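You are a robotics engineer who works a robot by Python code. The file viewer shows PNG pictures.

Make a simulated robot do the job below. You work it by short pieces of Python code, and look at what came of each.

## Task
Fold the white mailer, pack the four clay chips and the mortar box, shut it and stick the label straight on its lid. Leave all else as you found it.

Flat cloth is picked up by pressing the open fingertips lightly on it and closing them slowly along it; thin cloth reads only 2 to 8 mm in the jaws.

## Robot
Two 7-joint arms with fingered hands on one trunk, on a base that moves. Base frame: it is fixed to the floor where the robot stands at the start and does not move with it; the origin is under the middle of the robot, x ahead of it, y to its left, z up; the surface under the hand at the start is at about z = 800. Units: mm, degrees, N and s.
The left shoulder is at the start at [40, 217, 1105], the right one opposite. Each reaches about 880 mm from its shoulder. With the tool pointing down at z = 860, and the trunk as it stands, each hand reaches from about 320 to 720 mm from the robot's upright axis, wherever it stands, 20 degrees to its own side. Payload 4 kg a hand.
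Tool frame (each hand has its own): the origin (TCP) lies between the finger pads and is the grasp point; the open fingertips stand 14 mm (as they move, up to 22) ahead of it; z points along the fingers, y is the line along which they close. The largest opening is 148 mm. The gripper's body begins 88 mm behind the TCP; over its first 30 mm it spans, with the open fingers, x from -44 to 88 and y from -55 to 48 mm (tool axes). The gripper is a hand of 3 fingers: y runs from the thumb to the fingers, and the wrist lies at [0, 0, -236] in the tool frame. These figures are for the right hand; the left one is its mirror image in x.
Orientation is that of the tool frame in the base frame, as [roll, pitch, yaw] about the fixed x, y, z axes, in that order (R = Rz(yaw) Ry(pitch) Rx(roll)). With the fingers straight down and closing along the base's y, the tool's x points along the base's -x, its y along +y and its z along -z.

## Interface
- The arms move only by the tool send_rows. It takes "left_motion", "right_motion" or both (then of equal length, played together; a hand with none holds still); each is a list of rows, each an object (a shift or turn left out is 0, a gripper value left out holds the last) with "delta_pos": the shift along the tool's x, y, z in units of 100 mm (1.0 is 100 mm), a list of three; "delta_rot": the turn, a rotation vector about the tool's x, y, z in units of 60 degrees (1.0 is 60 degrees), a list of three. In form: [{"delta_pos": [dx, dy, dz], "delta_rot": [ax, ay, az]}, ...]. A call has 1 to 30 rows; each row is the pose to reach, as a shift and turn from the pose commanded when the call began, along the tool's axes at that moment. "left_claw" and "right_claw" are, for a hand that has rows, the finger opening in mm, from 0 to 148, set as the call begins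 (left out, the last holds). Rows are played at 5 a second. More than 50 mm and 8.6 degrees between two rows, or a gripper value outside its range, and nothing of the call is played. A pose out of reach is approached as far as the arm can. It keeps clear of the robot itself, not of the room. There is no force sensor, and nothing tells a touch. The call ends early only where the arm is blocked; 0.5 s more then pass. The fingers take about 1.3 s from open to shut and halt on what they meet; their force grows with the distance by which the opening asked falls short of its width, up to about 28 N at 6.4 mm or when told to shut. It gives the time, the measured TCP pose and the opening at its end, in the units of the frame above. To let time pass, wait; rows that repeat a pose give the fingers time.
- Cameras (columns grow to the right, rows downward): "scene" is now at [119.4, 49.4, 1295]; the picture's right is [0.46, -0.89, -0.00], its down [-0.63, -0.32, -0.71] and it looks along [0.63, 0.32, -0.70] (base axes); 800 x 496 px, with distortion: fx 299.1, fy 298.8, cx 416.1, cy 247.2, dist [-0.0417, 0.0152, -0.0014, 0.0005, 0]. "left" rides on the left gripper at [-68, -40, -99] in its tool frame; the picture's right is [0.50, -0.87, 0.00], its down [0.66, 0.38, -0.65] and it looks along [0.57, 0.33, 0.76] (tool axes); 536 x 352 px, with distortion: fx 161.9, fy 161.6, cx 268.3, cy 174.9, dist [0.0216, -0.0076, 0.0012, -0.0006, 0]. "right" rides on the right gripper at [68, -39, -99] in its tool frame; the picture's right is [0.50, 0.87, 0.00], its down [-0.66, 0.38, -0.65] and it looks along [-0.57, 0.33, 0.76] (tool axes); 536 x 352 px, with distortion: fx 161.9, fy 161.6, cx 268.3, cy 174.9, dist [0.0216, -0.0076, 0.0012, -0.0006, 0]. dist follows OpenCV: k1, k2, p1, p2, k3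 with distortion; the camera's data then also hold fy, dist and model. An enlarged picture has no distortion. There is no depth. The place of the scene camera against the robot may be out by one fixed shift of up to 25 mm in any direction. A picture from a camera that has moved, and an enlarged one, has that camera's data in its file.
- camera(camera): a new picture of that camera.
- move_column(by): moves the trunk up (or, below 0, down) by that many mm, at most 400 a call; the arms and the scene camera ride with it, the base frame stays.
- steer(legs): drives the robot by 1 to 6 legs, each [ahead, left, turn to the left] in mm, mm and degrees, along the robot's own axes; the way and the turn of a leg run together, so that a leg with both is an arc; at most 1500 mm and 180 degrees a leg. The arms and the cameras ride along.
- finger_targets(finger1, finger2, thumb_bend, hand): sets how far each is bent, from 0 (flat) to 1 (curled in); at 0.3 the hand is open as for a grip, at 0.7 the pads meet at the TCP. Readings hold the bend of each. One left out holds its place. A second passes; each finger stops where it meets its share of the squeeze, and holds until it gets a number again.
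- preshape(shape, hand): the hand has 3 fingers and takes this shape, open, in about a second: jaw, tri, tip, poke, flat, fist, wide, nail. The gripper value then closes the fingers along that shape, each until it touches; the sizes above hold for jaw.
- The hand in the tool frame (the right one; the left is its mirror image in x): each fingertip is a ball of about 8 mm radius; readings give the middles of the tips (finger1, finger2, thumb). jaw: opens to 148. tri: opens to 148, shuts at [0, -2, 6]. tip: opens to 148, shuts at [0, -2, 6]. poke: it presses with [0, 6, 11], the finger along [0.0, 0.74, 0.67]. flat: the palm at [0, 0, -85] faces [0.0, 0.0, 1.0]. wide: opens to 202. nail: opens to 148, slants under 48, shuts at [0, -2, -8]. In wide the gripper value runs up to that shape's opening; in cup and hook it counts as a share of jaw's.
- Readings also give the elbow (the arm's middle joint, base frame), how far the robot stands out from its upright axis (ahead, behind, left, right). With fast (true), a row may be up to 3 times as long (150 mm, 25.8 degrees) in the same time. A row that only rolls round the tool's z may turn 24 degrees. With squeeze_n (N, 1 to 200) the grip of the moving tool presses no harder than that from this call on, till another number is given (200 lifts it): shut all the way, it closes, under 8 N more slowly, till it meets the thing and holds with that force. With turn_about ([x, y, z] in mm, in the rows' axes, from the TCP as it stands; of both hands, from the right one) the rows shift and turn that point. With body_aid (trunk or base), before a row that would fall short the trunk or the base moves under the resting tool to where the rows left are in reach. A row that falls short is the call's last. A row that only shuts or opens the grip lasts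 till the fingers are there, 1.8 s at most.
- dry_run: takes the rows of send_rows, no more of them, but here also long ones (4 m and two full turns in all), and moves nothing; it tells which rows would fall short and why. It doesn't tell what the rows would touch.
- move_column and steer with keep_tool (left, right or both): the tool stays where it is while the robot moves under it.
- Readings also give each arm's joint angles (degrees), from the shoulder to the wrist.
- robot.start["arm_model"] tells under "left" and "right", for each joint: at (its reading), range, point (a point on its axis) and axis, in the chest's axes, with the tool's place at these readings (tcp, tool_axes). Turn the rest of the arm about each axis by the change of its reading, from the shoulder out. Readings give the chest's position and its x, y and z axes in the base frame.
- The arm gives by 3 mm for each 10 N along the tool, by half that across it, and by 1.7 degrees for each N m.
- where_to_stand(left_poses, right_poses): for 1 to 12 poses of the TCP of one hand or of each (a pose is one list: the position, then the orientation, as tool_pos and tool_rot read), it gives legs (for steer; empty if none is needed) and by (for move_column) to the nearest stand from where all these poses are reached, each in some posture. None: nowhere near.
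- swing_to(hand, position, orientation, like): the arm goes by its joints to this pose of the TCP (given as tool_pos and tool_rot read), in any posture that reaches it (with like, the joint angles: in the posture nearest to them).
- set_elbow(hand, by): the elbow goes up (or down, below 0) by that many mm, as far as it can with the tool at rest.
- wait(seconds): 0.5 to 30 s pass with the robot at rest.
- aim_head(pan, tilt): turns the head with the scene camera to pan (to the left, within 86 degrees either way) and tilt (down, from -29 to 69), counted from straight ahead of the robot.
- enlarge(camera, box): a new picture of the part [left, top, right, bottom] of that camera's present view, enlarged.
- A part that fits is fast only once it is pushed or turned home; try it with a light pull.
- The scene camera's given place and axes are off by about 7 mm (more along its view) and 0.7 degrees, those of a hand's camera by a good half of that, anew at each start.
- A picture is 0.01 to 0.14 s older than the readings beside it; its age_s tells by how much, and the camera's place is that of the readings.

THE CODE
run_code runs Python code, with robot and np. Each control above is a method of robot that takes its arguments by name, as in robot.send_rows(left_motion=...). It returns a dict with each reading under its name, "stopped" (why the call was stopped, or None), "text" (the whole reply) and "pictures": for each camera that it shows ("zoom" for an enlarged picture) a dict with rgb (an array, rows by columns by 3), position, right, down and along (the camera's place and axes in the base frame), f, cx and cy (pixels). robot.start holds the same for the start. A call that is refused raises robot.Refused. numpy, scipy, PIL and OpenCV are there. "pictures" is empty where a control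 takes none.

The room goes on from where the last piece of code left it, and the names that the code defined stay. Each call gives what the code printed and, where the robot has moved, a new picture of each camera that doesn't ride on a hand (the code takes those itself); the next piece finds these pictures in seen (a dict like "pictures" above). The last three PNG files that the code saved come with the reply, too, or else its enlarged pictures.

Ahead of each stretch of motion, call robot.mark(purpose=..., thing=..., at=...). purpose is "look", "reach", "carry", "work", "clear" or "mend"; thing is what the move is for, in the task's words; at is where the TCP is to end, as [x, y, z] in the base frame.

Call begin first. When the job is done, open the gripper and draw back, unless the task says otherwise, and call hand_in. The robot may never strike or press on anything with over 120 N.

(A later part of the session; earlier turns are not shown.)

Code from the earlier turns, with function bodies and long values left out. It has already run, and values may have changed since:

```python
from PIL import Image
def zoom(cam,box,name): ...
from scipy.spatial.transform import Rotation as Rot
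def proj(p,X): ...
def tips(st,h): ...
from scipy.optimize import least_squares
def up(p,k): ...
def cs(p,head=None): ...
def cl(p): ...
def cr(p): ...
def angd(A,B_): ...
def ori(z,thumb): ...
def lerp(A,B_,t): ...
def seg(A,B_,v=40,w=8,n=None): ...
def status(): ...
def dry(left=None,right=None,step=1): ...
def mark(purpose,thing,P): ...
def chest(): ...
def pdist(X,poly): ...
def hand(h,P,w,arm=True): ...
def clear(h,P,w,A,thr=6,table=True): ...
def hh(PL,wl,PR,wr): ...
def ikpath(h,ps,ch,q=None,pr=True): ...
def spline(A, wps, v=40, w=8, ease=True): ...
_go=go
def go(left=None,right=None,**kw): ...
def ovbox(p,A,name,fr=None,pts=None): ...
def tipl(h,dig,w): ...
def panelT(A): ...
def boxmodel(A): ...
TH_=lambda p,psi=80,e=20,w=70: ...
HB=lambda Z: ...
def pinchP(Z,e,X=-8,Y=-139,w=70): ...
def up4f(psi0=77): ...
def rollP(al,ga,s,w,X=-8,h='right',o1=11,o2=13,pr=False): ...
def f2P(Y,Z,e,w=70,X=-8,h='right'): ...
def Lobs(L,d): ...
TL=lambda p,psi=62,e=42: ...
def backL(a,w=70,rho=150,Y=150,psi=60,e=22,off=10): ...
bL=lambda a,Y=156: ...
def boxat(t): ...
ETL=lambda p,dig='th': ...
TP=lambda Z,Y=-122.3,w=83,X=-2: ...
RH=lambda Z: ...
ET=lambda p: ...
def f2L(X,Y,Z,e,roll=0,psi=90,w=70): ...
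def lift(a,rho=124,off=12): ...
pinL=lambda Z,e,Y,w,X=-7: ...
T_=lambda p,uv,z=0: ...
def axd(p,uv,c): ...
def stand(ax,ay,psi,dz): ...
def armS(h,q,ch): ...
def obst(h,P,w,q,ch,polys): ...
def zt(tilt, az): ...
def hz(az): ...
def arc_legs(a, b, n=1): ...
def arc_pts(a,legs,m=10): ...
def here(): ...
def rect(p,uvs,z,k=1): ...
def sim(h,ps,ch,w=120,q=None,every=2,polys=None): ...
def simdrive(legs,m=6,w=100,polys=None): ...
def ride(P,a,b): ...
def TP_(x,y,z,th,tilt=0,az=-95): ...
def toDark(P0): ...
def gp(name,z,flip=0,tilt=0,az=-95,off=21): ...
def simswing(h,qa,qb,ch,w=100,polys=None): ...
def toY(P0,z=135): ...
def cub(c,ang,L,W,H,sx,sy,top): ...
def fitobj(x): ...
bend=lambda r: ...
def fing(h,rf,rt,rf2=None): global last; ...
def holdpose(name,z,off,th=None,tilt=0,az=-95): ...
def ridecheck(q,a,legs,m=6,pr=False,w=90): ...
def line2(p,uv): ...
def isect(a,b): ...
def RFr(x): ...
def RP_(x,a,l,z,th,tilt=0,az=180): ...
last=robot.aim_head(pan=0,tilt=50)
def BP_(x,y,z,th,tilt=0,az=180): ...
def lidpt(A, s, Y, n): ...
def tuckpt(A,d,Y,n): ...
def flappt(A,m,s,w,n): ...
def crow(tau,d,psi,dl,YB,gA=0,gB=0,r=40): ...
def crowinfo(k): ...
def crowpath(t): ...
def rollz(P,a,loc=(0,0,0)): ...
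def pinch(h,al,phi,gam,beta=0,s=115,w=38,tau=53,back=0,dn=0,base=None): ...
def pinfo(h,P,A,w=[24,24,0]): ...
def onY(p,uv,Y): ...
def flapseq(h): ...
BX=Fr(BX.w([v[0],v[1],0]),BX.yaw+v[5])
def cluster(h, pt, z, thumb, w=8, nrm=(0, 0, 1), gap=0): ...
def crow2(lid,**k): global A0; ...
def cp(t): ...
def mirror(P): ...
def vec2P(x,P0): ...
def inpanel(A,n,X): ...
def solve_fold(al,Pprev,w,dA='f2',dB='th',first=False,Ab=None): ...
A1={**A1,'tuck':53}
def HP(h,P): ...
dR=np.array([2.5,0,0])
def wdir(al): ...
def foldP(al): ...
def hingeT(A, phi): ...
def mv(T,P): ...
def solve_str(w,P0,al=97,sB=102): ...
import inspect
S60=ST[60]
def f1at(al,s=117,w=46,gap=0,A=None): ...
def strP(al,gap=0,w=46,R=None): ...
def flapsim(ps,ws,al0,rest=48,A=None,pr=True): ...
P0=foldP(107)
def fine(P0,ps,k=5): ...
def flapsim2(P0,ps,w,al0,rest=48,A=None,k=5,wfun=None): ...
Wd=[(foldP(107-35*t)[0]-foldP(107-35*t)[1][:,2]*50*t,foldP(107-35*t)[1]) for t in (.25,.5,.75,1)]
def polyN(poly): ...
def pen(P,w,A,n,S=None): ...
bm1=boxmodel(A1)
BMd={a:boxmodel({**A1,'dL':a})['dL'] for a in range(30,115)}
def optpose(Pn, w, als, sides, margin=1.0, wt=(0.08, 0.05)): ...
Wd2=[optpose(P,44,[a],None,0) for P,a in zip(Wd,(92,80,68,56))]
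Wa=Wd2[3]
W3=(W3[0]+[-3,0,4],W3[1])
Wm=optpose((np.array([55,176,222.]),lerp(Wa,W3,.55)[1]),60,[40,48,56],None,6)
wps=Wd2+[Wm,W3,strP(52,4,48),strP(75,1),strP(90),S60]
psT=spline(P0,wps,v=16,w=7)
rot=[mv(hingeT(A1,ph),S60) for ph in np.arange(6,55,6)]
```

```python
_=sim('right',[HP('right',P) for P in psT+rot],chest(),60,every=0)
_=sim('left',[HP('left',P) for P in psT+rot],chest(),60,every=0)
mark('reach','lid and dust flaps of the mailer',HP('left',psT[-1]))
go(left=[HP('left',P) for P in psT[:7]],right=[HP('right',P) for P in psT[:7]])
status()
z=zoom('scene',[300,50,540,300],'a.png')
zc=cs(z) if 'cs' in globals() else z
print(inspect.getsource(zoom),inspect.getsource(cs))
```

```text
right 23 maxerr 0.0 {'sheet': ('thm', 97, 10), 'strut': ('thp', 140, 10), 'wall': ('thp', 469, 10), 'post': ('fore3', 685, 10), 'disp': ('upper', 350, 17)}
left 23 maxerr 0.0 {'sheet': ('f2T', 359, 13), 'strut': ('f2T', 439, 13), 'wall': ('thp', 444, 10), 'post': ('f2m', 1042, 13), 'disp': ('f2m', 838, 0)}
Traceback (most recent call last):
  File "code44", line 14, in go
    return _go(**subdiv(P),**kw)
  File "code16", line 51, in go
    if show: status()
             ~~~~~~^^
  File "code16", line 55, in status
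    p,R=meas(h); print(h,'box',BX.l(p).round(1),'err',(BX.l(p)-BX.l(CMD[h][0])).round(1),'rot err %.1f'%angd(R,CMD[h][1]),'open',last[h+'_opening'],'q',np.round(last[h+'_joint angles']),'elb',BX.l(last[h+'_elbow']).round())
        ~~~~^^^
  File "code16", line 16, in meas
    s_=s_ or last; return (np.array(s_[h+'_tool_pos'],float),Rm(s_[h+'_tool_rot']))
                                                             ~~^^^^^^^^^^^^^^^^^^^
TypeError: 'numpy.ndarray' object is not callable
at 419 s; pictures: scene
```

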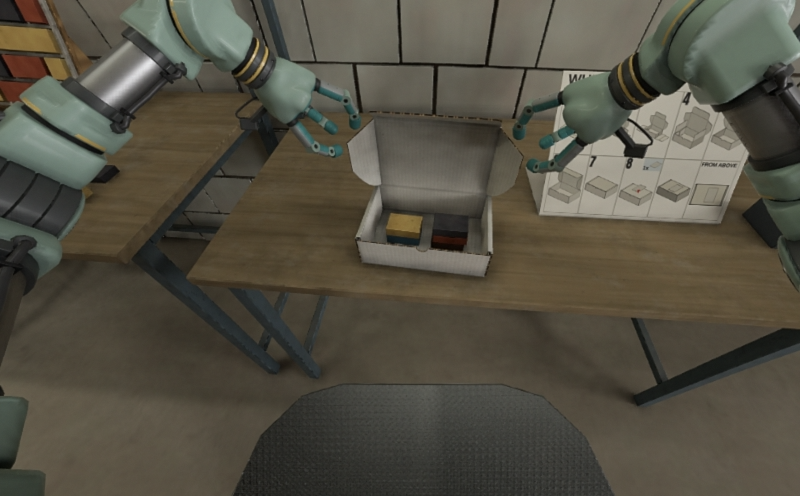

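```python
def Rm(rpy): return Rot.from_euler('xyz',rpy,degrees=True).as_matrix()
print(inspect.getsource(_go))
status()
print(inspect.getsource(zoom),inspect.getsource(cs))
z=zoom('scene',[320,90,550,290],'a.png')
ovbox(cs(z),{**A1,'dL':48,'dR':48},'b.png')
```

```text
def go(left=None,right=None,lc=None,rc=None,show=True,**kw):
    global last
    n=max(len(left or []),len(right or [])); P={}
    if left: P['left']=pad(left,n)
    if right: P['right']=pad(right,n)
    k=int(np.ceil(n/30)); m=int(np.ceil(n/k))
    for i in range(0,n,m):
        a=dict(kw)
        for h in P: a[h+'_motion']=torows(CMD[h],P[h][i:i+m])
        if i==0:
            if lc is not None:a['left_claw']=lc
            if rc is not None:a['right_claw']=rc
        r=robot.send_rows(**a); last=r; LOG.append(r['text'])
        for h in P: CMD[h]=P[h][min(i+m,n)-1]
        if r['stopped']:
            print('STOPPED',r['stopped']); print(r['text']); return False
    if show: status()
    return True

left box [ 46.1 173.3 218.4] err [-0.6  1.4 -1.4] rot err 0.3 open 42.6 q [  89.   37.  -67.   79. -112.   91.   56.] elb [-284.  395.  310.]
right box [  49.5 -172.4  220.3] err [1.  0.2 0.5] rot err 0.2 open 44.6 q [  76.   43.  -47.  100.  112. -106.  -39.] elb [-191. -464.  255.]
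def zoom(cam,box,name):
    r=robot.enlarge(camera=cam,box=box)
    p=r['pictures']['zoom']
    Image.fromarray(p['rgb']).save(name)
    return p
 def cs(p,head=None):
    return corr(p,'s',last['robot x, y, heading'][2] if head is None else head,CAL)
at 419 s; pictures: a.png, b.png
```

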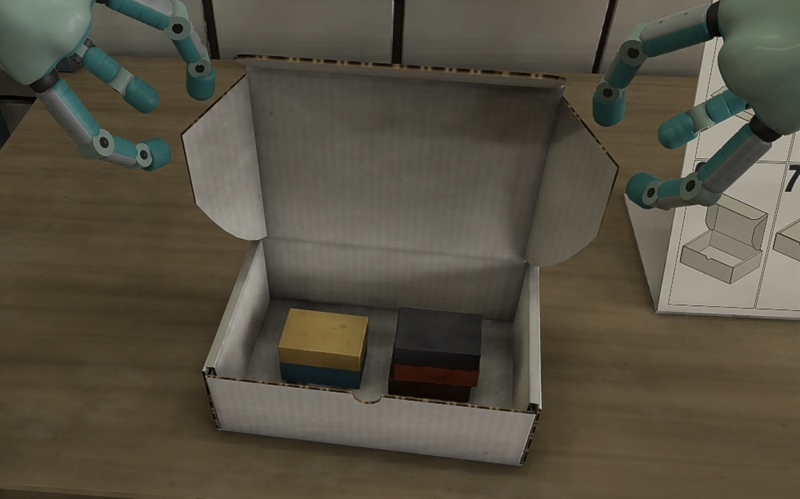

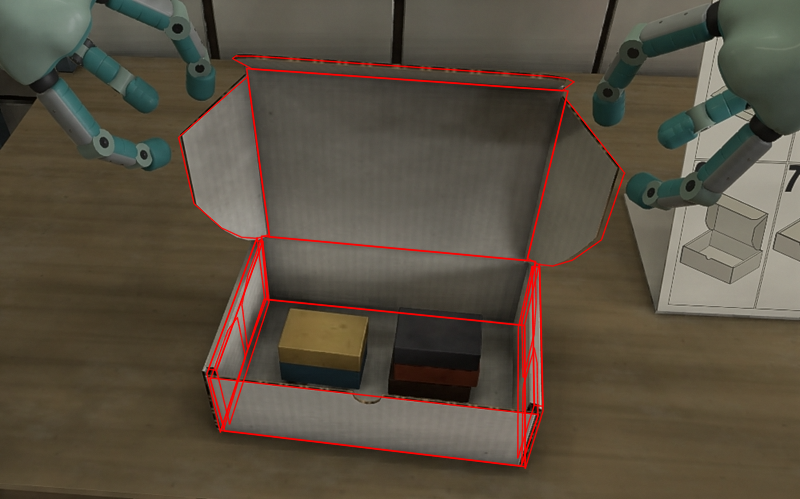

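```python
A2={**A1,'dL':48,'dR':48}
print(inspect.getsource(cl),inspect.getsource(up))
pl=robot.camera(camera='left')['pictures']['left'];pr_=robot.camera(camera='right')['pictures']['right']
uv=proj(cl(pl),BX.w(np.vstack(list(boxmodel(A2).values()))));print(uv.min(0),uv.max(0))
uv=proj(cr(pr_),BX.w(np.vstack(list(boxmodel(A2).values()))));print(uv.min(0),uv.max(0))
zl=zoom('left',[120,30,480,350],'a.png');zr=zoom('right',[60,30,420,350],'b.png')
ovbox(cl(zl),A2,'a.png');ovbox(cr(zr),A2,'b.png')
```

```text
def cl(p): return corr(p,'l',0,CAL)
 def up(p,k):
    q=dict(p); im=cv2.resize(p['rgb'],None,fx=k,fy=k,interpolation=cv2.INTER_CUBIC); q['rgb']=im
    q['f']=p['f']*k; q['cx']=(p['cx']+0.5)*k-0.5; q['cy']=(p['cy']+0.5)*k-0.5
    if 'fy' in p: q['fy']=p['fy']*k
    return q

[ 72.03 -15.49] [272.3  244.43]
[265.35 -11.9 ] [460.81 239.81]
at 419 s; pictures: a.png, b.png
```

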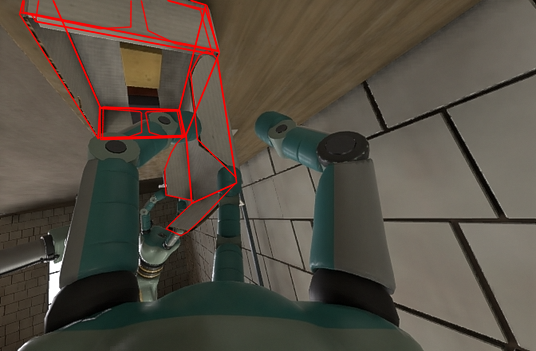

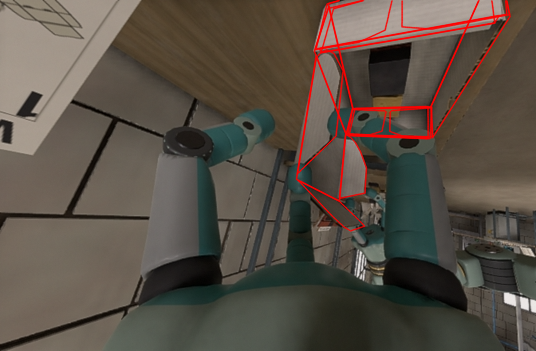

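```python
seq=psT[7:]+[mv(hingeT(A1,ph),S60) for ph in (4,8,12)]
mark('work','lid of the mailer, dust flaps in',HP('left',seq[-1]))
go(left=[HP('left',P) for P in seq],right=[HP('right',P) for P in seq],lc=60,rc=60)
A2={**A1,'lid':20,'dL':97,'dR':97}
z=zoom('scene',[320,90,550,290],'a.png')
ovbox(cs(z),A2,'b.png')
for h in ('left','right'): print(h,BX.l(np.array(tips(last,h))) if not isinstance(tips(last,h),dict) else {k:BX.l(v) for k,v in tips(last,h).items()})
```

```text
left box [ 44.7 123.6 191. ] err [ 0.9  0.5 -0.8] rot err 0.2 open 59.2 q [  83.   34.  -63.   78. -107.   87.   63.] elb [-273.  378.  275.]
right box [  45.1 -124.   192. ] err [-0.5 -0.2  0.2] rot err 0.3 open 59.6 q [ 70.  39. -44.  98. 110. -98. -37.] elb [-186. -443.  220.]
left [[ 11.73 118.54 172.26]
 [ 59.12  93.88 212.03]
 [ 70.56 146.64 175.28]]
right [[  11.2  -119.56  173.53]
 [  58.54  -94.51  213.95]
 [  71.74 -147.86  176.32]]
at 421 s; pictures: scene, a.png, b.png
```

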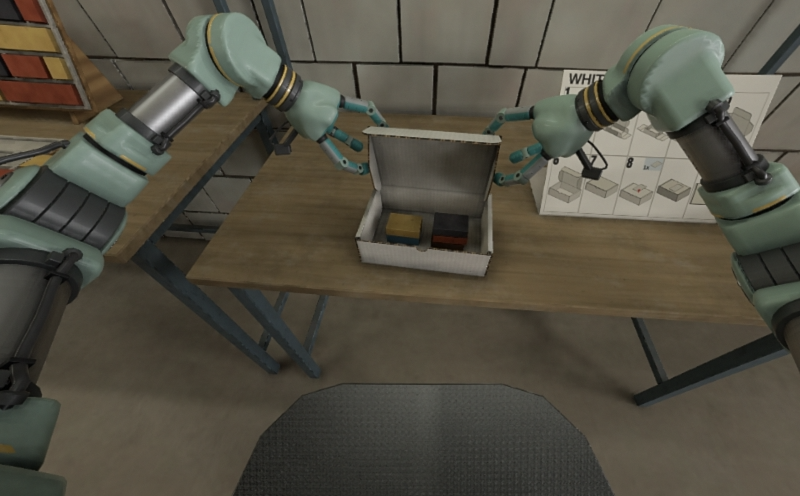

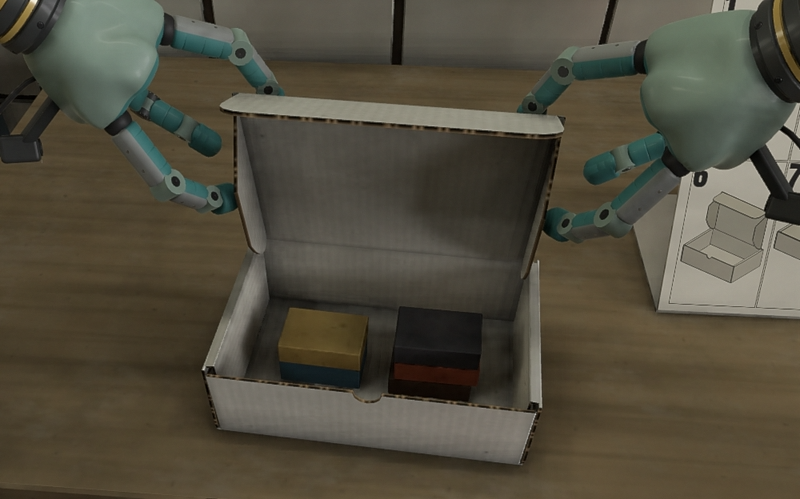

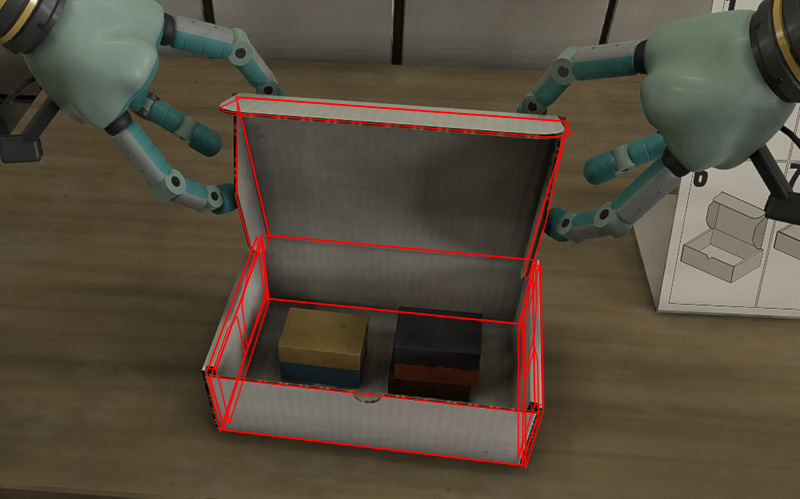

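```python
za=zoom('scene',[355,165,415,225],'a.png');zb=zoom('scene',[460,170,520,230],'b.png')
pl=robot.camera(camera='left')['pictures']['left'];pr_=robot.camera(camera='right')['pictures']['right']
im=np.hstack([up(pl,1.5)['rgb'],up(pr_,1.5)['rgb']]);Image.fromarray(im).save('c.png')
```

```text
at 421 s; pictures: a.png, b.png, c.png
```

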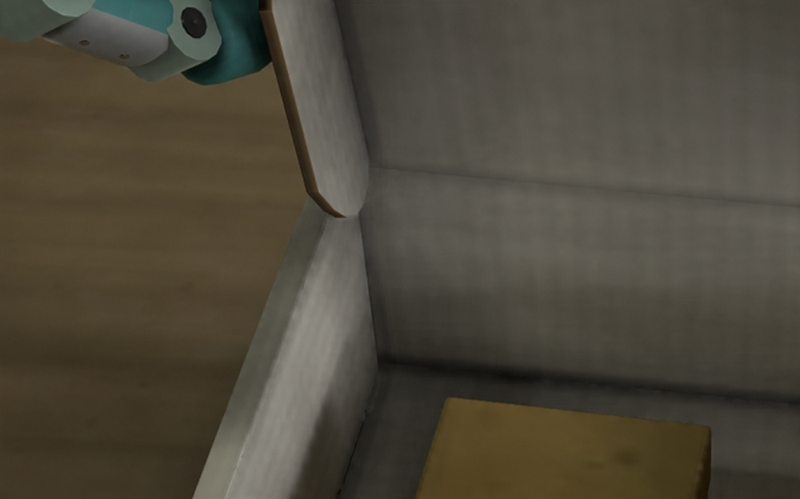

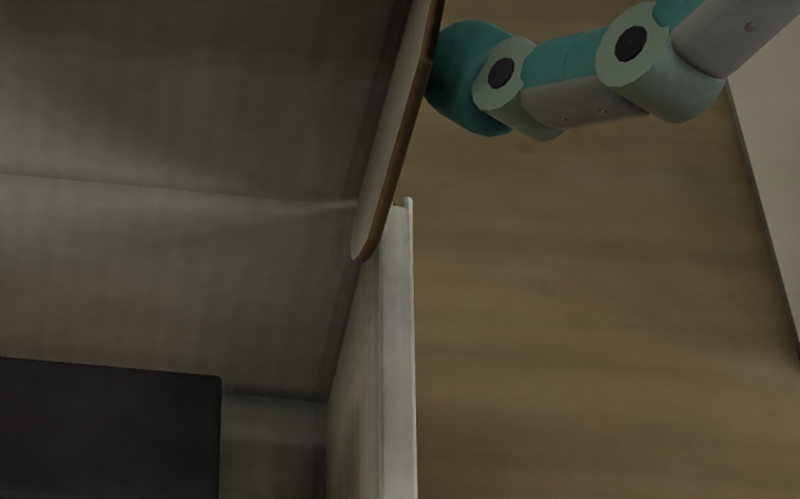

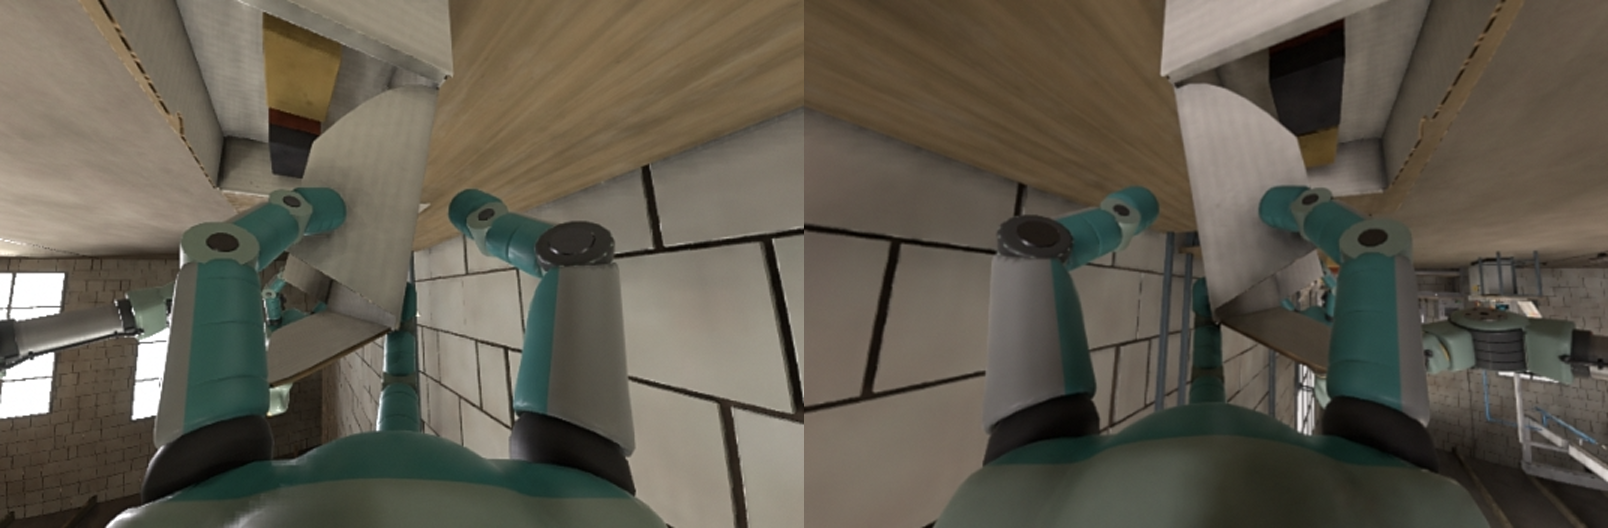

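```python
A2={**A1,'B':89,'lid':15,'dL':97,'dR':97}
ovbox(cs(za),A2,'a.png');ovbox(cs(zb),A2,'b.png')
ovbox(cl(up(pl,1.5)),A2,'c1.png');ovbox(cr(up(pr_,1.5)),A2,'c2.png')
Image.fromarray(np.hstack([np.array(Image.open('c1.png')),np.array(Image.open('c2.png'))])).save('c.png')
```

```text
at 421 s; pictures: c1.png, c2.png, c.png
```

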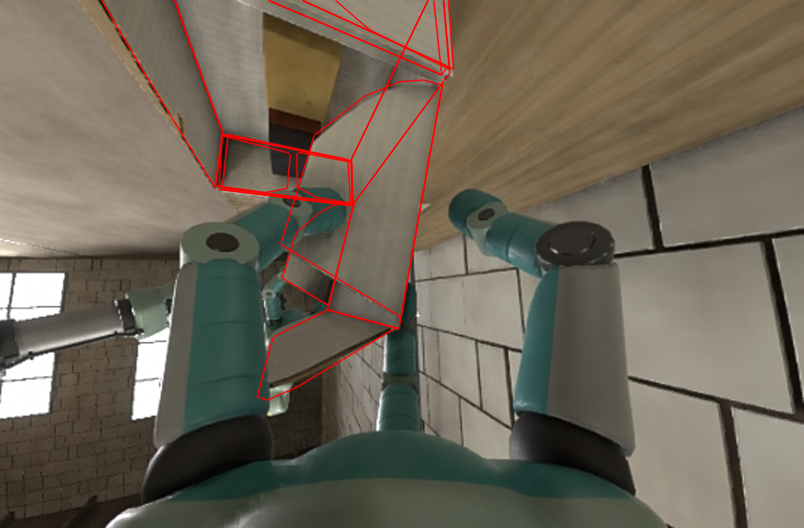

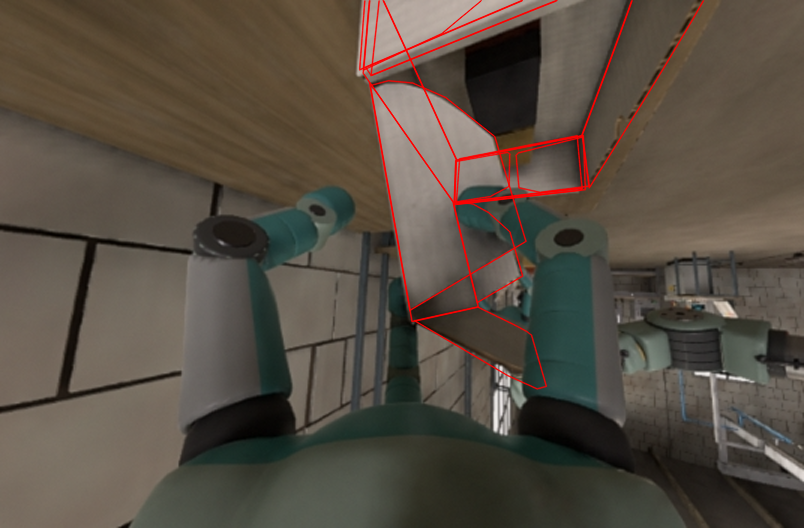

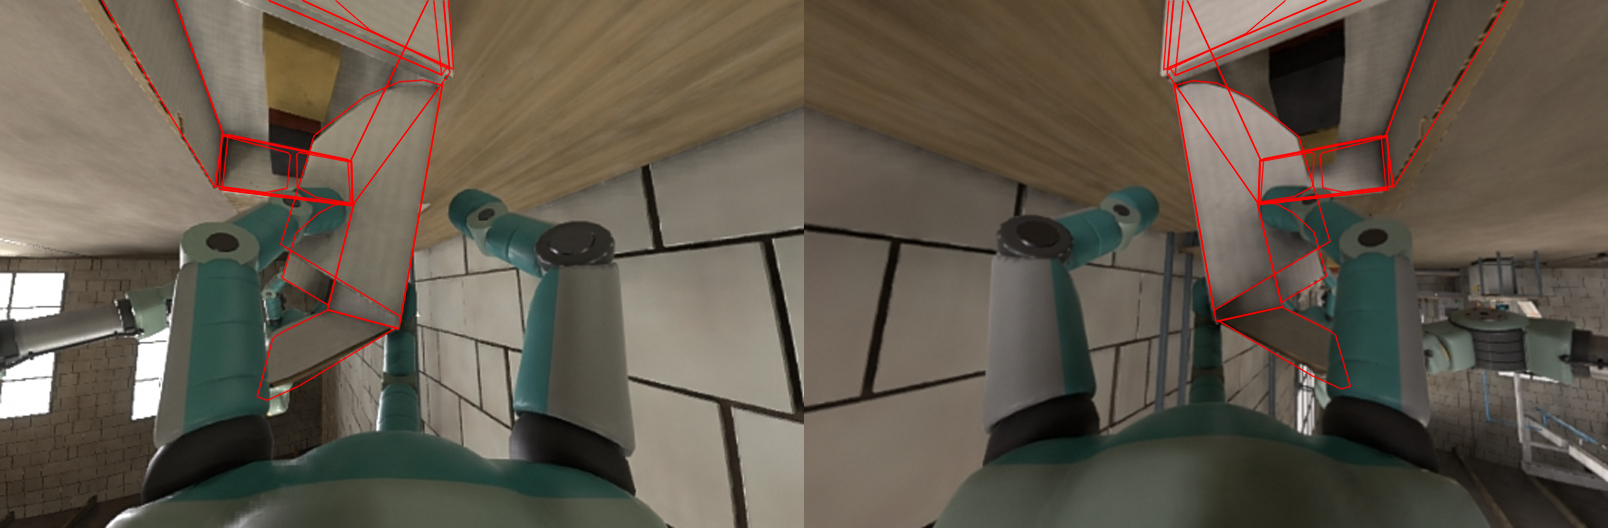

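View a.png

```text
The path a.png is not an absolute path, it should start with `/`. Maybe you meant /a.png?
```

```python
ovbox(cs(za),A2,'a.png');ovbox(cs(zb),A2,'b.png')
```

```text
at 421 s; pictures: a.png, b.png
```

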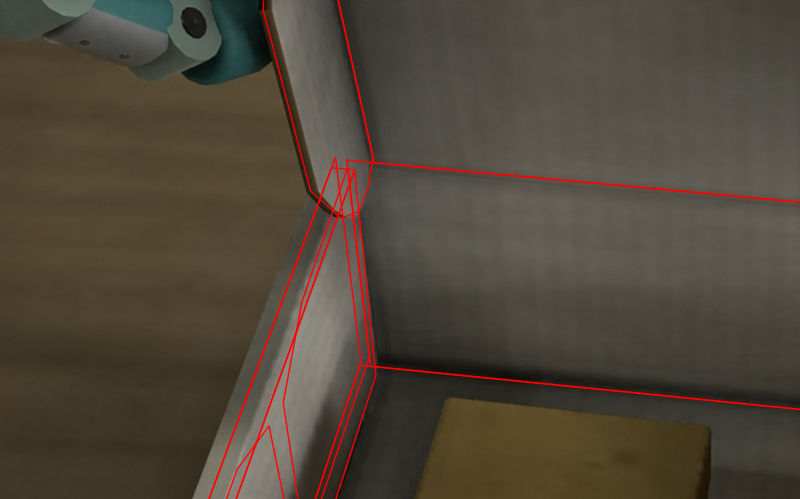

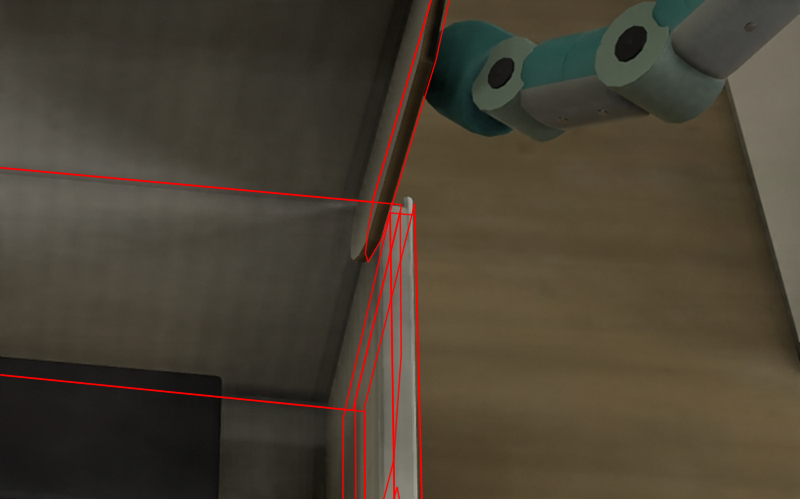

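```python
S1=seq[-1]
seq=[mv(hingeT(A2,ph),S1) for ph in (5,10,14,18,21)]
mark('work','lid of the mailer, dust flaps in',HP('left',seq[-1]))
go(left=[HP('left',P) for P in seq],right=[HP('right',P) for P in seq])
A3={**A2,'lid':A2['lid']+21}
z=zoom('scene',[320,90,550,290],'a.png')
pl=robot.camera(camera='left')['pictures']['left'];pr_=robot.camera(camera='right')['pictures']['right']
im=np.hstack([up(pl,1.5)['rgb'],up(pr_,1.5)['rgb']]);Image.fromarray(im).save('c.png')
ovbox(cs(z),A3,'b.png')
```

```text
left box [  3.9 124.6 168.8] err [-0.2  1.5 -1. ] rot err 0.2 open 59.0 q [  68.   45.  -56.  106. -118.   66.   76.] elb [-333.  431.  213.]
right box [   6.  -123.8  171.3] err [0.1 0.  1.5] rot err 0.2 open 60.4 q [ 54.  44. -38. 123.  84. -87. -39.] elb [-231. -476.  158.]
at 423 s; pictures: scene, a.png, c.png, b.png
```

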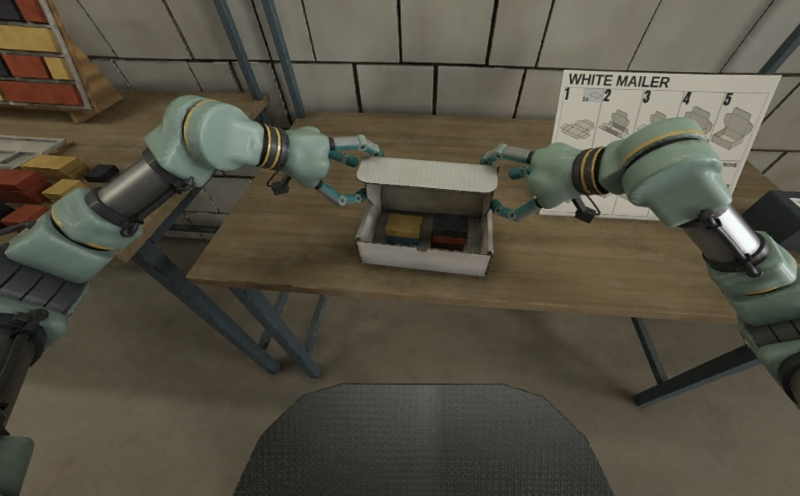

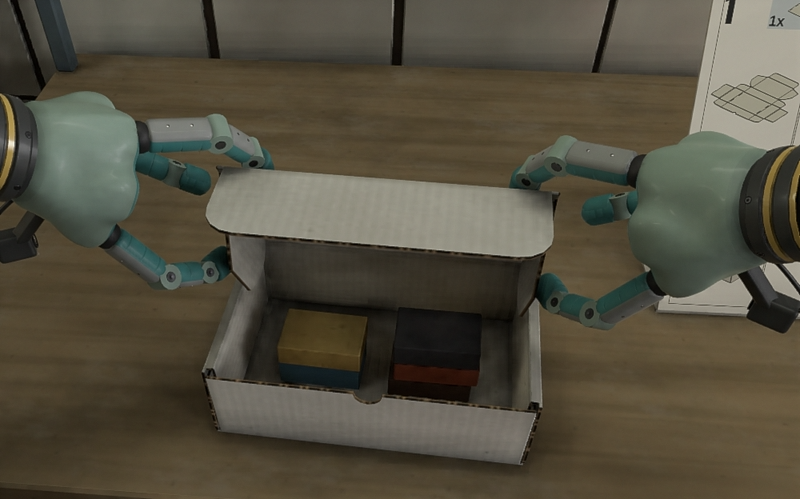

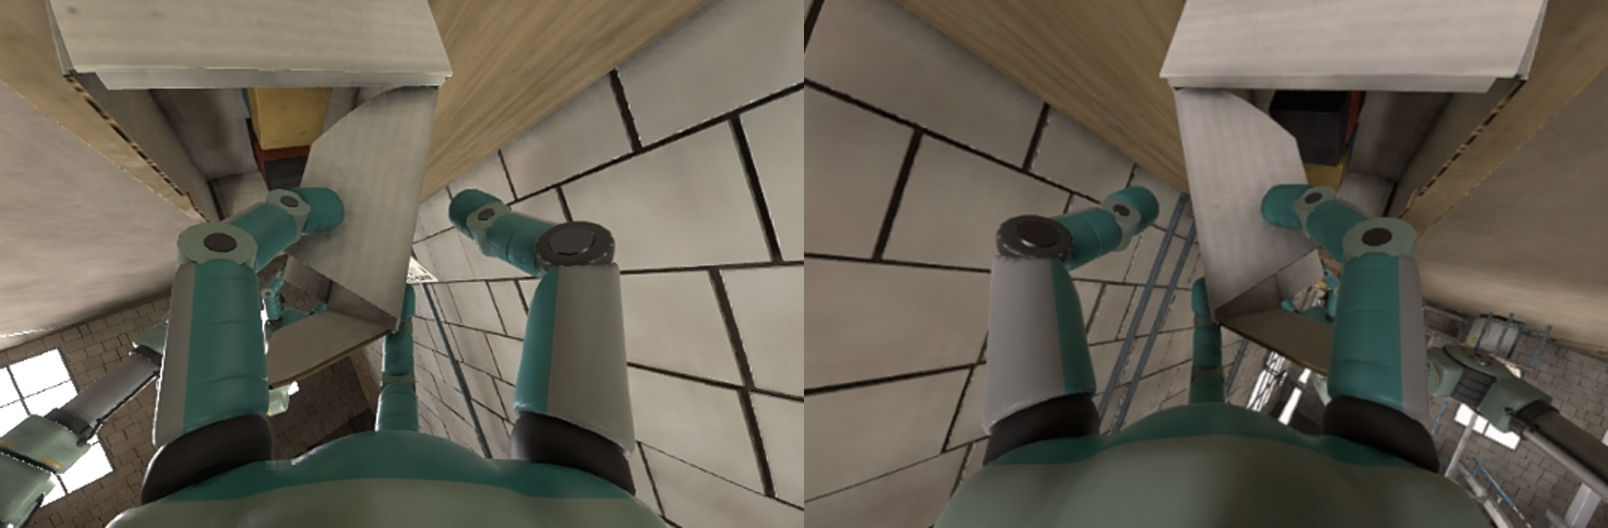

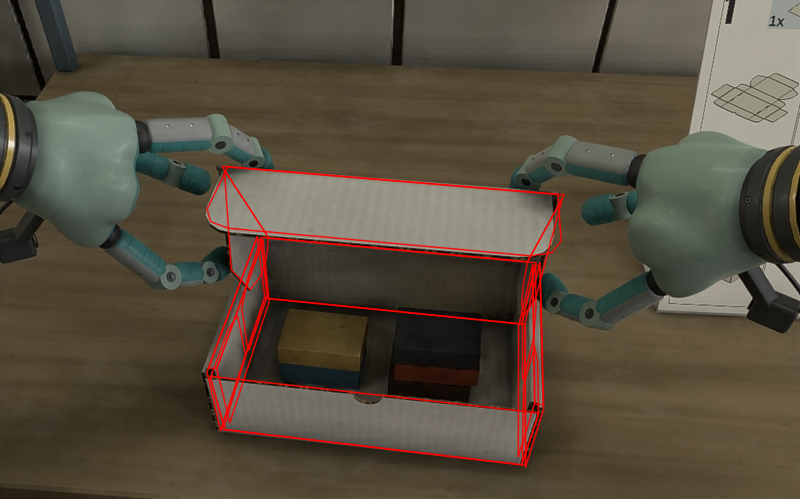

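```python
S2=seq[-1]
def AS(th,tau=53,al=89): return {**A1,'B':89,'lid':th+1,'tuck':tau,'dL':al,'dR':al}
for h in ('left','right'):
    T=BX.l(np.array(tips(last,h)));print(h,'f2 in lid',inpanel(AS(35),'lid',T[1]),'f1 in flap',inpanel(AS(35,al=97),'dL' if h=='left' else 'dR',T[0]))
print('cmd f2',inpanel(AS(35),'lid',S2[0]+S2[1]@tipl('left','f2',60)))
# stage a: rigid to 52 with easing out
sa=[]
for th,e in ((39,0),(43,0),(47,1.5),(52,4)):
    P=mv(hingeT(AS(35),th-35),S2);sa.append((P[0]+[0,e,0],P[1]))
S3=sa[-1];c3=inpanel(AS(52),'lid',S3[0]+S3[1]@tipl('left','f2',60));print(c3,S3[0],S3[1])
SCH=[(52,53,64),(53,65,63),(54,78,61.5),(56,90,60),(58,99,58.5),(60,103,57.5),(63,103,56),(66,103,54),(69,103,47)]
def LP(th,R,s=140,Y=90,n=-9.0): return (lidpt(AS(th),s,Y,n)-R@tipl('left','f2',60),R)
states=[AS(t,u) for t,u,d in SCH[::2]]+[AS(80,96),AS(91,90)];ths=[t for t,u,d in SCH[::2]]+[80,91]
BM=[boxmodel(A) for A in states]
def fL(x):
    R=vec2P(np.r_[0,0,0,x],S3)[1];o=[]
    for th,bm in zip(ths,BM):
        S_,N_=hand('left',LP(th,R),60);near=np.isin(N_,['f2T','f2d'])
        for n in ('lid','tuck','dL','oL','sL','F'):
            d=pdist(S_[:,:3],bm[n])-S_[:,3];o.append(np.maximum(0,np.where(near,0 if n in('lid','sL','dL') else 3,13)-d).max())
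    return np.r_[o,x*.04]
s=least_squares(fL,[20,20,-20]);RL=vec2P(np.r_[0,0,0,s.x],S3)[1];print(s.x,s.cost,RL)
for th,A in zip(ths,states): print(th,LP(th,RL)[0].round(),clear('left',LP(th,RL),60,A,16))
ikpath('left',[HP('left',P) for P in sa+seg(S3,LP(52,RL))+[LP(t,RL) for t in ths]],chest())
```

```text
left f2 in lid [140.32  95.72  -8.25] f1 in flap [112.62  46.59 -10.84]
right f2 in lid [141.83 -94.35 -11.56] f1 in flap [113.93  43.95  -9.37]
cmd f2 [141.25  94.48  -8.14]
[141.25  98.48  -8.14] [-21.21 127.78 142.46] [[ 0.19 -0.68  0.71]
 [-0.37 -0.72 -0.59]
 [ 0.91 -0.15 -0.39]]
[39.98 43.25 -9.4 ] 2.977730337738682 [[ 0.52 -0.85  0.07]
 [-0.84 -0.52 -0.13]
 [ 0.15  0.01 -0.99]]
52 [-24. 128. 168.] {'lid': ('f2T', 0.1), 'tuck': ('f2d', 12.1)}
54 [-27. 128. 164.] {'lid': ('f2T', 0.1), 'tuck': ('f2d', 12.4)}
58 [-33. 128. 156.] {'lid': ('f2T', 0.1), 'tuck': ('f2d', 12.9)}
63 [-39. 128. 146.] {'lid': ('f2T', 0.1), 'tuck': ('f2d', 13.3)}
69 [-46. 128. 133.] {'lid': ('f2T', 0.1), 'tuck': ('f2T', 13.7)}
80 [-55. 128. 108.] {'lid': ('f2T', 0.1), 'tuck': ('f2T', 13.7)}
91 [-59. 128.  81.] {'F': ('f1T', 14.5), 'FL': ('f1T', 14.5), 'lid': ('f2T', 0.1), 'tuck': ('f2T', 13.7), 'oL': ('f1T', 12.5), 'sL': ('thT', 12.9)}
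    0 [  65.   46.  -55.  108. -121.   61.   77.] 0.0 elbow [-346.  435.  202.]
    4 [  60.   49.  -55.  115. -128.   56.   77.] 0.0 elbow [-370.  446.  187.]
    9 [  90.   36.  -76.   94. -119.   97.   55.] 0.0 elbow [-277.  386.  310.]
    11 [  99.   27.  -86.   81. -117.  111.   43.] 0.0 elbow [-248.  338.  354.]
    14 [  97.   28.  -85.   84. -118.  110.   45.] 0.0 elbow [-251.  346.  345.]
    18 [  89.   32.  -85.   94. -122.  103.   53.] 0.0 elbow [-261.  366.  295.]
at 423 s; pictures: none, as the robot has not moved
```

```python
R3=mirror(S3)
Y0=25
def RP(th,tau,d,R,gap=0,Y=None): return (tuckpt(AS(th,tau),d,Y0 if Y is None else Y,-9.4-gap)-R@tipl('right','th',60),R)
def RW(P): return BX.W((P[0]+dR,P[1]))
def solveR(rows,Rn,wt=.03):
    BMs=[boxmodel(AS(t,u)) for t,u,d in rows]
    def f(x):
        R=vec2P(np.r_[0,0,0,x],(np.zeros(3),Rn))[1];o=[]
        for (t,u,d),bm in zip(rows,BMs):
            P=RP(t,u,d,R);S_,N_=hand('right',P,60);m=np.where(N_=='thT',-1,np.where(N_=='thd',0,np.where(N_=='thm',6,12)))
            for n in ('lid','tuck'): o.append(np.maximum(0,m-(pdist(S_[:,:3],bm[n])-S_[:,3])).max())
            m=np.where(np.isin(N_,['thT','thd']),0,12);o.append(np.maximum(0,m-(pdist(S_[:,:3],bm['F'])-S_[:,3])).max())
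            o.append(max(0,25-hh(LP(t,RL),60,P,60)[2]))
        return np.r_[o,x*wt]
    s=least_squares(f,[0,0,0.],diff_step=None);R=vec2P(np.r_[0,0,0,s.x],(np.zeros(3),Rn))[1];print(s.x,s.cost,'z',R[:,2],'thumb',-R[:,1],'turn',angd(R,R3[1]));return R
Re=solveR(SCH[4:],ori([.68,.38,-.62],[.7,-.45,.5]))
Rs=solveR(SCH[:2],ori([.45,.45,-.77],[.75,-.55,.2]))
fr=np.array([0,.2,.45,.7,.9,1,1,1,1])
PRs=[RP(t,u,d,lerp((np.zeros(3),Rs),(np.zeros(3),Re),k)[1]) for (t,u,d),k in zip(SCH,fr)]
for (t,u,d),P in zip(SCH,PRs): print(t,u,d,P[0].round(),clear('right',P,60,AS(t,u),14),hh(LP(t,RL),60,P,60),'tip',tuckpt(AS(t,u),69,0,0).round())
ikpath('right',[RW(P) for P in [mirror(P) for P in sa]+seg(R3,PRs[0])+PRs],chest())
```

```text
[-0.25 -2.37 -1.75] 0.003967413144313623 z [ 0.72  0.36 -0.6 ] thumb [ 0.69 -0.48  0.54] turn 31.958902463316274
[0. 0. 0.] 0.0 z [ 0.45  0.45 -0.77] thumb [ 0.82 -0.55  0.16] turn 29.10206883802763
52 53 64 [-142.   43.  164.] {'tuck': ('thT', 0.5)} ('f2m', 'thT', 86.6) tip [-111.    0.  155.]
53 65 63 [-140.   43.  145.] {'tuck': ('thT', 0.5)} ('f1m', 'f2T', 87.0) tip [-107.    0.  138.]
54 78 61.5 [-133.   43.  126.] {'tuck': ('thT', 0.5)} ('f1d', 'f2T', 86.1) tip [-99.   0. 122.]
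56 90 60 [-124.   42.  107.] {'tuck': ('thT', 0.5)} ('f2T', 'thT', 83.6) tip [-89.   0. 107.]
58 99 58.5 [-116.   41.   93.] {'tuck': ('thT', 0.6)} ('f2T', 'thT', 80.6) tip [-81.   0.  96.]
60 103 57.5 [-113.   41.   85.] {'tuck': ('thT', 0.6)} ('f2T', 'thT', 79.1) tip [-77.   0.  88.]
63 103 56 [-114.   41.   78.] {'F': ('thT', 12.3), 'tuck': ('thT', 0.6)} ('f2T', 'thT', 78.1) tip [-77.   0.  80.]
66 103 54 [-114.   41.   71.] {'F': ('thT', 5.6), 'tuck': ('thT', 0.6)} ('f2T', 'thT', 76.8) tip [-77.   0.  72.]
69 103 47 [-114.   41.   69.] {'F': ('thT', 3.9), 'tuck': ('thT', 0.6)} ('f2T', 'thT', 72.6) tip [-77.   0.  63.]
    0 [ 50.  44. -37. 125.  77. -85. -41.] 0.0 elbow [-241. -478.  141.]
    4 [ 43.  40. -38. 136.  62. -87. -40.] 0.0 elbow [-257. -463.  102.]
    6 [  57.   31.  -50.  138.   76. -110.  -21.] 0.0 elbow [-197. -403.  140.]
    9 [  78.   16.  -66.  131.   98. -123.    3.] 0.0 elbow [-140. -297.  235.]
    14 [  68.   14.  -81.  132.   69. -130.   -3.] 0.0 elbow [-159. -287.  168.]
    18 [  65.   15.  -85.  131.   61. -127.   -6.] 0.0 elbow [-166. -291.  151.]
at 423 s; pictures: none, as the robot has not moved
```

```python
print([j['range'] for j in robot.start['arm_model']['right']['joints']] if 'joints' in robot.start['arm_model']['right'] else robot.start['arm_model']['right'].keys())
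def Rk(k): return lerp(R3,(np.zeros(3),Rs),k)[1]
pre=RP(52,53,63,Rs,gap=12)
wR=[(R3[0]+[-4,-12,16],Rk(.03)),(np.array([-55,-146,190.]),Rk(.2)),(np.array([-118,-110,208.]),Rk(.5)),(np.array([-142,-25,198.]),Rk(.85)),pre]
trR=spline(R3,wR,v=30,w=6);print(len(trR))
for P in fine(R3,trR,2): print(P[0].round(),clear('right',P,60,AS(52,53),14),hh(LP(52,RL),60,P,60))
# left: roll about f2 without slip
def rollL(P0,th0,Rlist,thlist,n=-8.3):
    c=inpanel(AS(th0),'lid',P0[0]+P0[1]@tipl('left','f2',60));Rp=P0[1];tp=th0;out=[]
    for R,th in zip(Rlist,thlist):
        L0=panelT(AS(tp))['lid'][:3,:3];L1=panelT(AS(th))['lid'][:3,:3]
        w=Rot.from_matrix((L1.T@R)@(L0.T@Rp).T).as_rotvec();c=c+np.cross(w,[0,0,-8.]);c[2]=n
        out.append((lidpt(AS(th),*c)-R@tipl('left','f2',60),R));Rp=R;tp=th
    return out,c
n=len(trR);ks=(1-np.cos(np.linspace(0,np.pi,n+1)[1:]))/2*.5+np.linspace(0,1,n+1)[1:]*.5
trL,c4=rollL(S3,52,[lerp(S3,(np.zeros(3),RL),k)[1] for k in ks],[52]*n);print('f2 ends at',c4)
for P in trL: print(P[0].round(),clear('left',P,60,AS(52,53),10))
```

```text
dict_keys(['at', 'range', 'point', 'axis', 'slides', 'tcp', 'tool_axes'])
11
[ -25. -135.  153.] {'lid': ('f2T', 5.5), 'tuck': ('f2d', 6.3), 'dR': ('f1T', 5.5)} ('f2p', 'f2m', 163.5)
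[ -28. -142.  165.] {'lid': ('f2T', 11.8), 'tuck': ('f2T', 11.9), 'dR': ('f2T', 12.7)} ('f2p', 'f2d', 168.8)
[ -37. -144.  175.] {} ('f2p', 'f2T', 169.8)
[ -47. -146.  185.] {} ('f2p', 'f2T', 171.5)
[ -59. -144.  191.] {} ('f2p', 'f2T', 171.3)
[ -71. -143.  197.] {} ('f2p', 'f2T', 171.9)
[ -83. -137.  200.] {} ('f2p', 'f2T', 169.2)
[ -95. -131.  204.] {} ('f2p', 'f2T', 167.5)
[-105. -122.  206.] {} ('f2p', 'f2T', 163.5)
[-116. -113.  208.] {} ('f2p', 'f2T', 160.5)
[-122. -101.  207.] {} ('f2p', 'f2T', 153.2)
[-128.  -89.  207.] {} ('f2p', 'f2T', 146.8)
[-132.  -76.  205.] {} ('f2p', 'f2T', 139.2)
[-136.  -63.  204.] {} ('f2p', 'f2T', 132.6)
[-139.  -49.  202.] {} ('f2p', 'f2T', 125.6)
[-141.  -36.  200.] {} ('f2p', 'f2T', 119.8)
[-142.  -22.  197.] {} ('f2p', 'f2T', 113.9)
[-143.   -9.  194.] {} ('f2p', 'f2T', 109.4)
[-143.    4.  190.] {} ('f2p', 'f2T', 106.1)
[-144.   17.  186.] {} ('f2p', 'thT', 98.6)
[-144.   30.  181.] {} ('f2m', 'thT', 91.9)
[-144.   43.  176.] {'tuck': ('thT', 12.5)} ('f2m', 'thT', 85.9)
f2 ends at [135.21  93.28  -8.3 ]
[-22. 128. 143.] {'lid': ('f2T', -0.7), 'tuck': ('f2m', 1.7), 'dL': ('f1T', 0.2)}
[-22. 129. 145.] {'lid': ('f2T', -0.7), 'tuck': ('f2m', 2.9), 'dL': ('f1T', 3.0)}
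[-23. 130. 146.] {'lid': ('f2T', -0.6), 'tuck': ('f2d', 4.4), 'dL': ('f1T', 6.3)}
[-23. 131. 149.] {'lid': ('f2T', -0.6), 'tuck': ('f2d', 6.0), 'dL': ('f1T', 9.8)}
[-23. 132. 151.] {'lid': ('f2T', -0.6), 'tuck': ('f2d', 7.6)}
[-23. 132. 154.] {'lid': ('f2T', -0.6), 'tuck': ('f2d', 9.2)}
[-23. 132. 156.] {'lid': ('f2T', -0.6)}
[-22. 132. 159.] {'lid': ('f2T', -0.6)}
[-22. 132. 161.] {'lid': ('f2T', -0.6)}
[-21. 132. 163.] {'lid': ('f2T', -0.6)}
[-20. 132. 164.] {'lid': ('f2T', -0.6)}
at 423 s; pictures: none, as the robot has not moved
```

```python
Lrows=[HP('left',P) for P in sa+trL];Rrows=[HP('right',P) for P in sa]+[RW(P) for P in trR]
r=dry(left=Lrows,right=Rrows)
if 'every row is in reach' in r['text']:
    mark('work','lid of the mailer, dust flaps in',Lrows[3])
    go(left=Lrows[:4],right=Rrows[:4])
    z=zoom('scene',[320,120,550,290],'a.png')
    pl=robot.camera(camera='left')['pictures']['left'];pr_=robot.camera(camera='right')['pictures']['right']
    im=np.hstack([up(pl,1.5)['rgb'],up(pr_,1.5)['rgb']]);Image.fromarray(im).save('c.png')
    ovbox(cs(z),AS(52,53,92),'b.png')
```

```text
right hand would fall short: row 8, 9, 10, 11 (row 8: joint 4 at its end (1 is at the shoulder); short by 11.0 mm and 1.0 degrees; another posture of the arm reaches the last pose; with body_aid the robot looks for a place from which the rows are in reach)
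left fingertips at the last pose, as now bent (base frame): [[202.0, 498.0, 951.0], [255.0, 458.0, 962.0], [263.0, 523.0, 956.0]]
right fingertips at the last pose, as now bent (base frame): [[138.0, 347.0, 946.0], [143.0, 400.0, 987.0], [196.0, 362.0, 976.0]]
at 423 s; pictures: scene
```

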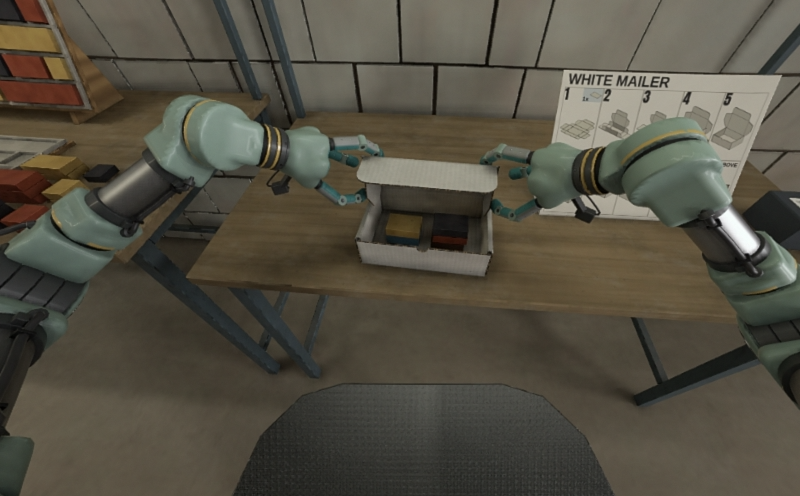

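```python
print(np.array(robot.start['arm_model']['right']['range']))
shR=np.array([-502,-273,302.])
def wd(P): return np.linalg.norm(P[0]-236*P[1][:,2]-shR)
print([round(wd(P)) for P in [R3]+trR+PRs])
Rmid=ori([.38,.38,-.84],[.75,-.62,.06])
wR=[(R3[0]+[-2,-12,16],lerp(R3,(R3[0],Rmid),.12)[1]),(np.array([-42,-144,190.]),lerp(R3,(R3[0],Rmid),.5)[1]),(np.array([-100,-105,208.]),Rmid),(np.array([-138,-22,198.]),lerp((R3[0],Rmid),pre,.6)[1]),pre]
trR=spline(R3,wR,v=30,w=6.5);print(len(trR),[round(wd(P)) for P in trR])
for P in fine(R3,trR,2): print(P[0].round(),clear('right',P,60,AS(52,53),14),hh(LP(52,RL),60,P,60))
n=len(trR);ks=(1-np.cos(np.linspace(0,np.pi,n+1)[1:]))/2*.5+np.linspace(0,1,n+1)[1:]*.5
trL,c4=rollL(S3,52,[lerp(S3,(np.zeros(3),RL),k)[1] for k in ks],[52]*n);print('f2 ends at',c4)
Lrows=[HP('left',P) for P in sa+trL];Rrows=[HP('right',P) for P in sa]+[RW(P) for P in trR]
r=dry(left=Lrows+[HP('left',LP(t,RL,c4[0],c4[1])) for t,u,d in SCH],right=Rrows+[RW(P) for P in PRs])
```

```text
[[ -66.  170.]
 [ -23.  147.]
 [-147.  147.]
 [   2.  144.]
 [-164.  164.]
 [-164.  164.]
 [-172.  172.]]
[321, 313, 297, 279, 262, 252, 254, 263, 278, 296, 313, 332, 332, 324, 320, 321, 324, 327, 328, 329, 330]
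11 [321, 324, 329, 330, 333, 331, 320, 315, 317, 323, 332]
[ -23. -134.  153.] {'lid': ('f2T', 6.4), 'tuck': ('f2d', 7.8), 'dR': ('f1T', 5.9)} ('f2p', 'f2m', 162.1)
[ -25. -141.  164.] {'lid': ('f2T', 13.5), 'dR': ('f1T', 13.8)} ('f2p', 'f2m', 166.2)
[ -29. -142.  172.] {} ('f2p', 'f2m', 165.9)
[ -33. -143.  181.] {} ('f2p', 'f2m', 166.0)
[ -39. -143.  186.] {} ('f2p', 'f2d', 165.3)
[ -45. -144.  192.] {} ('f2p', 'f2d', 165.0)
[ -56. -138.  197.] {} ('f2p', 'f2d', 160.4)
[ -67. -133.  201.] {} ('f2p', 'f2d', 156.6)
[ -78. -124.  204.] {} ('f2p', 'f2d', 150.4)
[ -90. -115.  207.] {} ('f2p', 'f2d', 145.4)
[ -99. -105.  207.] {} ('f2p', 'f2d', 139.2)
[-108.  -94.  208.] {} ('f2p', 'f2d', 134.2)
[-116.  -81.  206.] {} ('f2p', 'f2d', 128.0)
[-123.  -68.  205.] {} ('f2p', 'f2T', 123.0)
[-128.  -54.  203.] {} ('f2p', 'f2T', 117.5)
[-134.  -41.  201.] {} ('f2p', 'f2T', 113.4)
[-137.  -27.  199.] {} ('f2p', 'f2T', 108.7)
[-139.  -12.  196.] {} ('f2p', 'f2T', 105.6)
[-141.    2.  191.] {} ('f2p', 'f2T', 103.3)
[-143.   16.  187.] {} ('f2p', 'thT', 99.3)
[-144.   29.  181.] {} ('f2m', 'thT', 92.1)
[-144.   43.  176.] {'tuck': ('thT', 12.5)} ('f2m', 'thT', 85.9)
f2 ends at [135.21  93.28  -8.3 ]
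every row is in reach
left fingertips at the last pose, as now bent (base frame): [[182.0, 490.0, 918.0], [235.0, 450.0, 929.0], [243.0, 515.0, 923.0]]
right fingertips at the last pose, as now bent (base frame): [[182.0, 356.0, 834.0], [168.0, 409.0, 873.0], [221.0, 371.0, 885.0]]
at 423 s; pictures: scene
```

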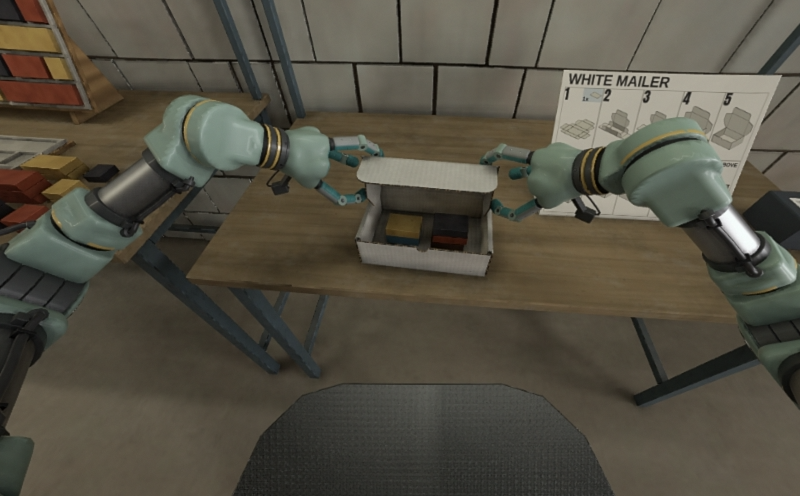

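```python
mark('work','lid of the mailer, dust flaps in',Lrows[3])
go(left=Lrows[:4],right=Rrows[:4])
def handpics(name='c.png',k=1.5):
    global pl,pr_
    pl=robot.camera(camera='left')['pictures']['left'];pr_=robot.camera(camera='right')['pictures']['right']
    Image.fromarray(np.hstack([up(pl,k)['rgb'],up(pr_,k)['rgb']])).save(name)
z=zoom('scene',[320,140,530,290],'a.png');handpics()
ovbox(cs(z),AS(52,53,92),'b.png')
```

```text
left box [-20.3 127.7 142.1] err [ 0.2  0.6 -0.4] rot err 0.3 open 58.7 q [  54.   51.  -53.  118. -132.   47.   82.] elb [-387.  451.  168.]
right box [ -18.1 -128.1  142.3] err [ 0.6 -0.3 -0.2] rot err 0.2 open 59.5 q [ 36.  44. -32. 134.  58. -75. -48.] elb [-287. -488.   95.]
at 425 s; pictures: scene, a.png, c.png, b.png
```

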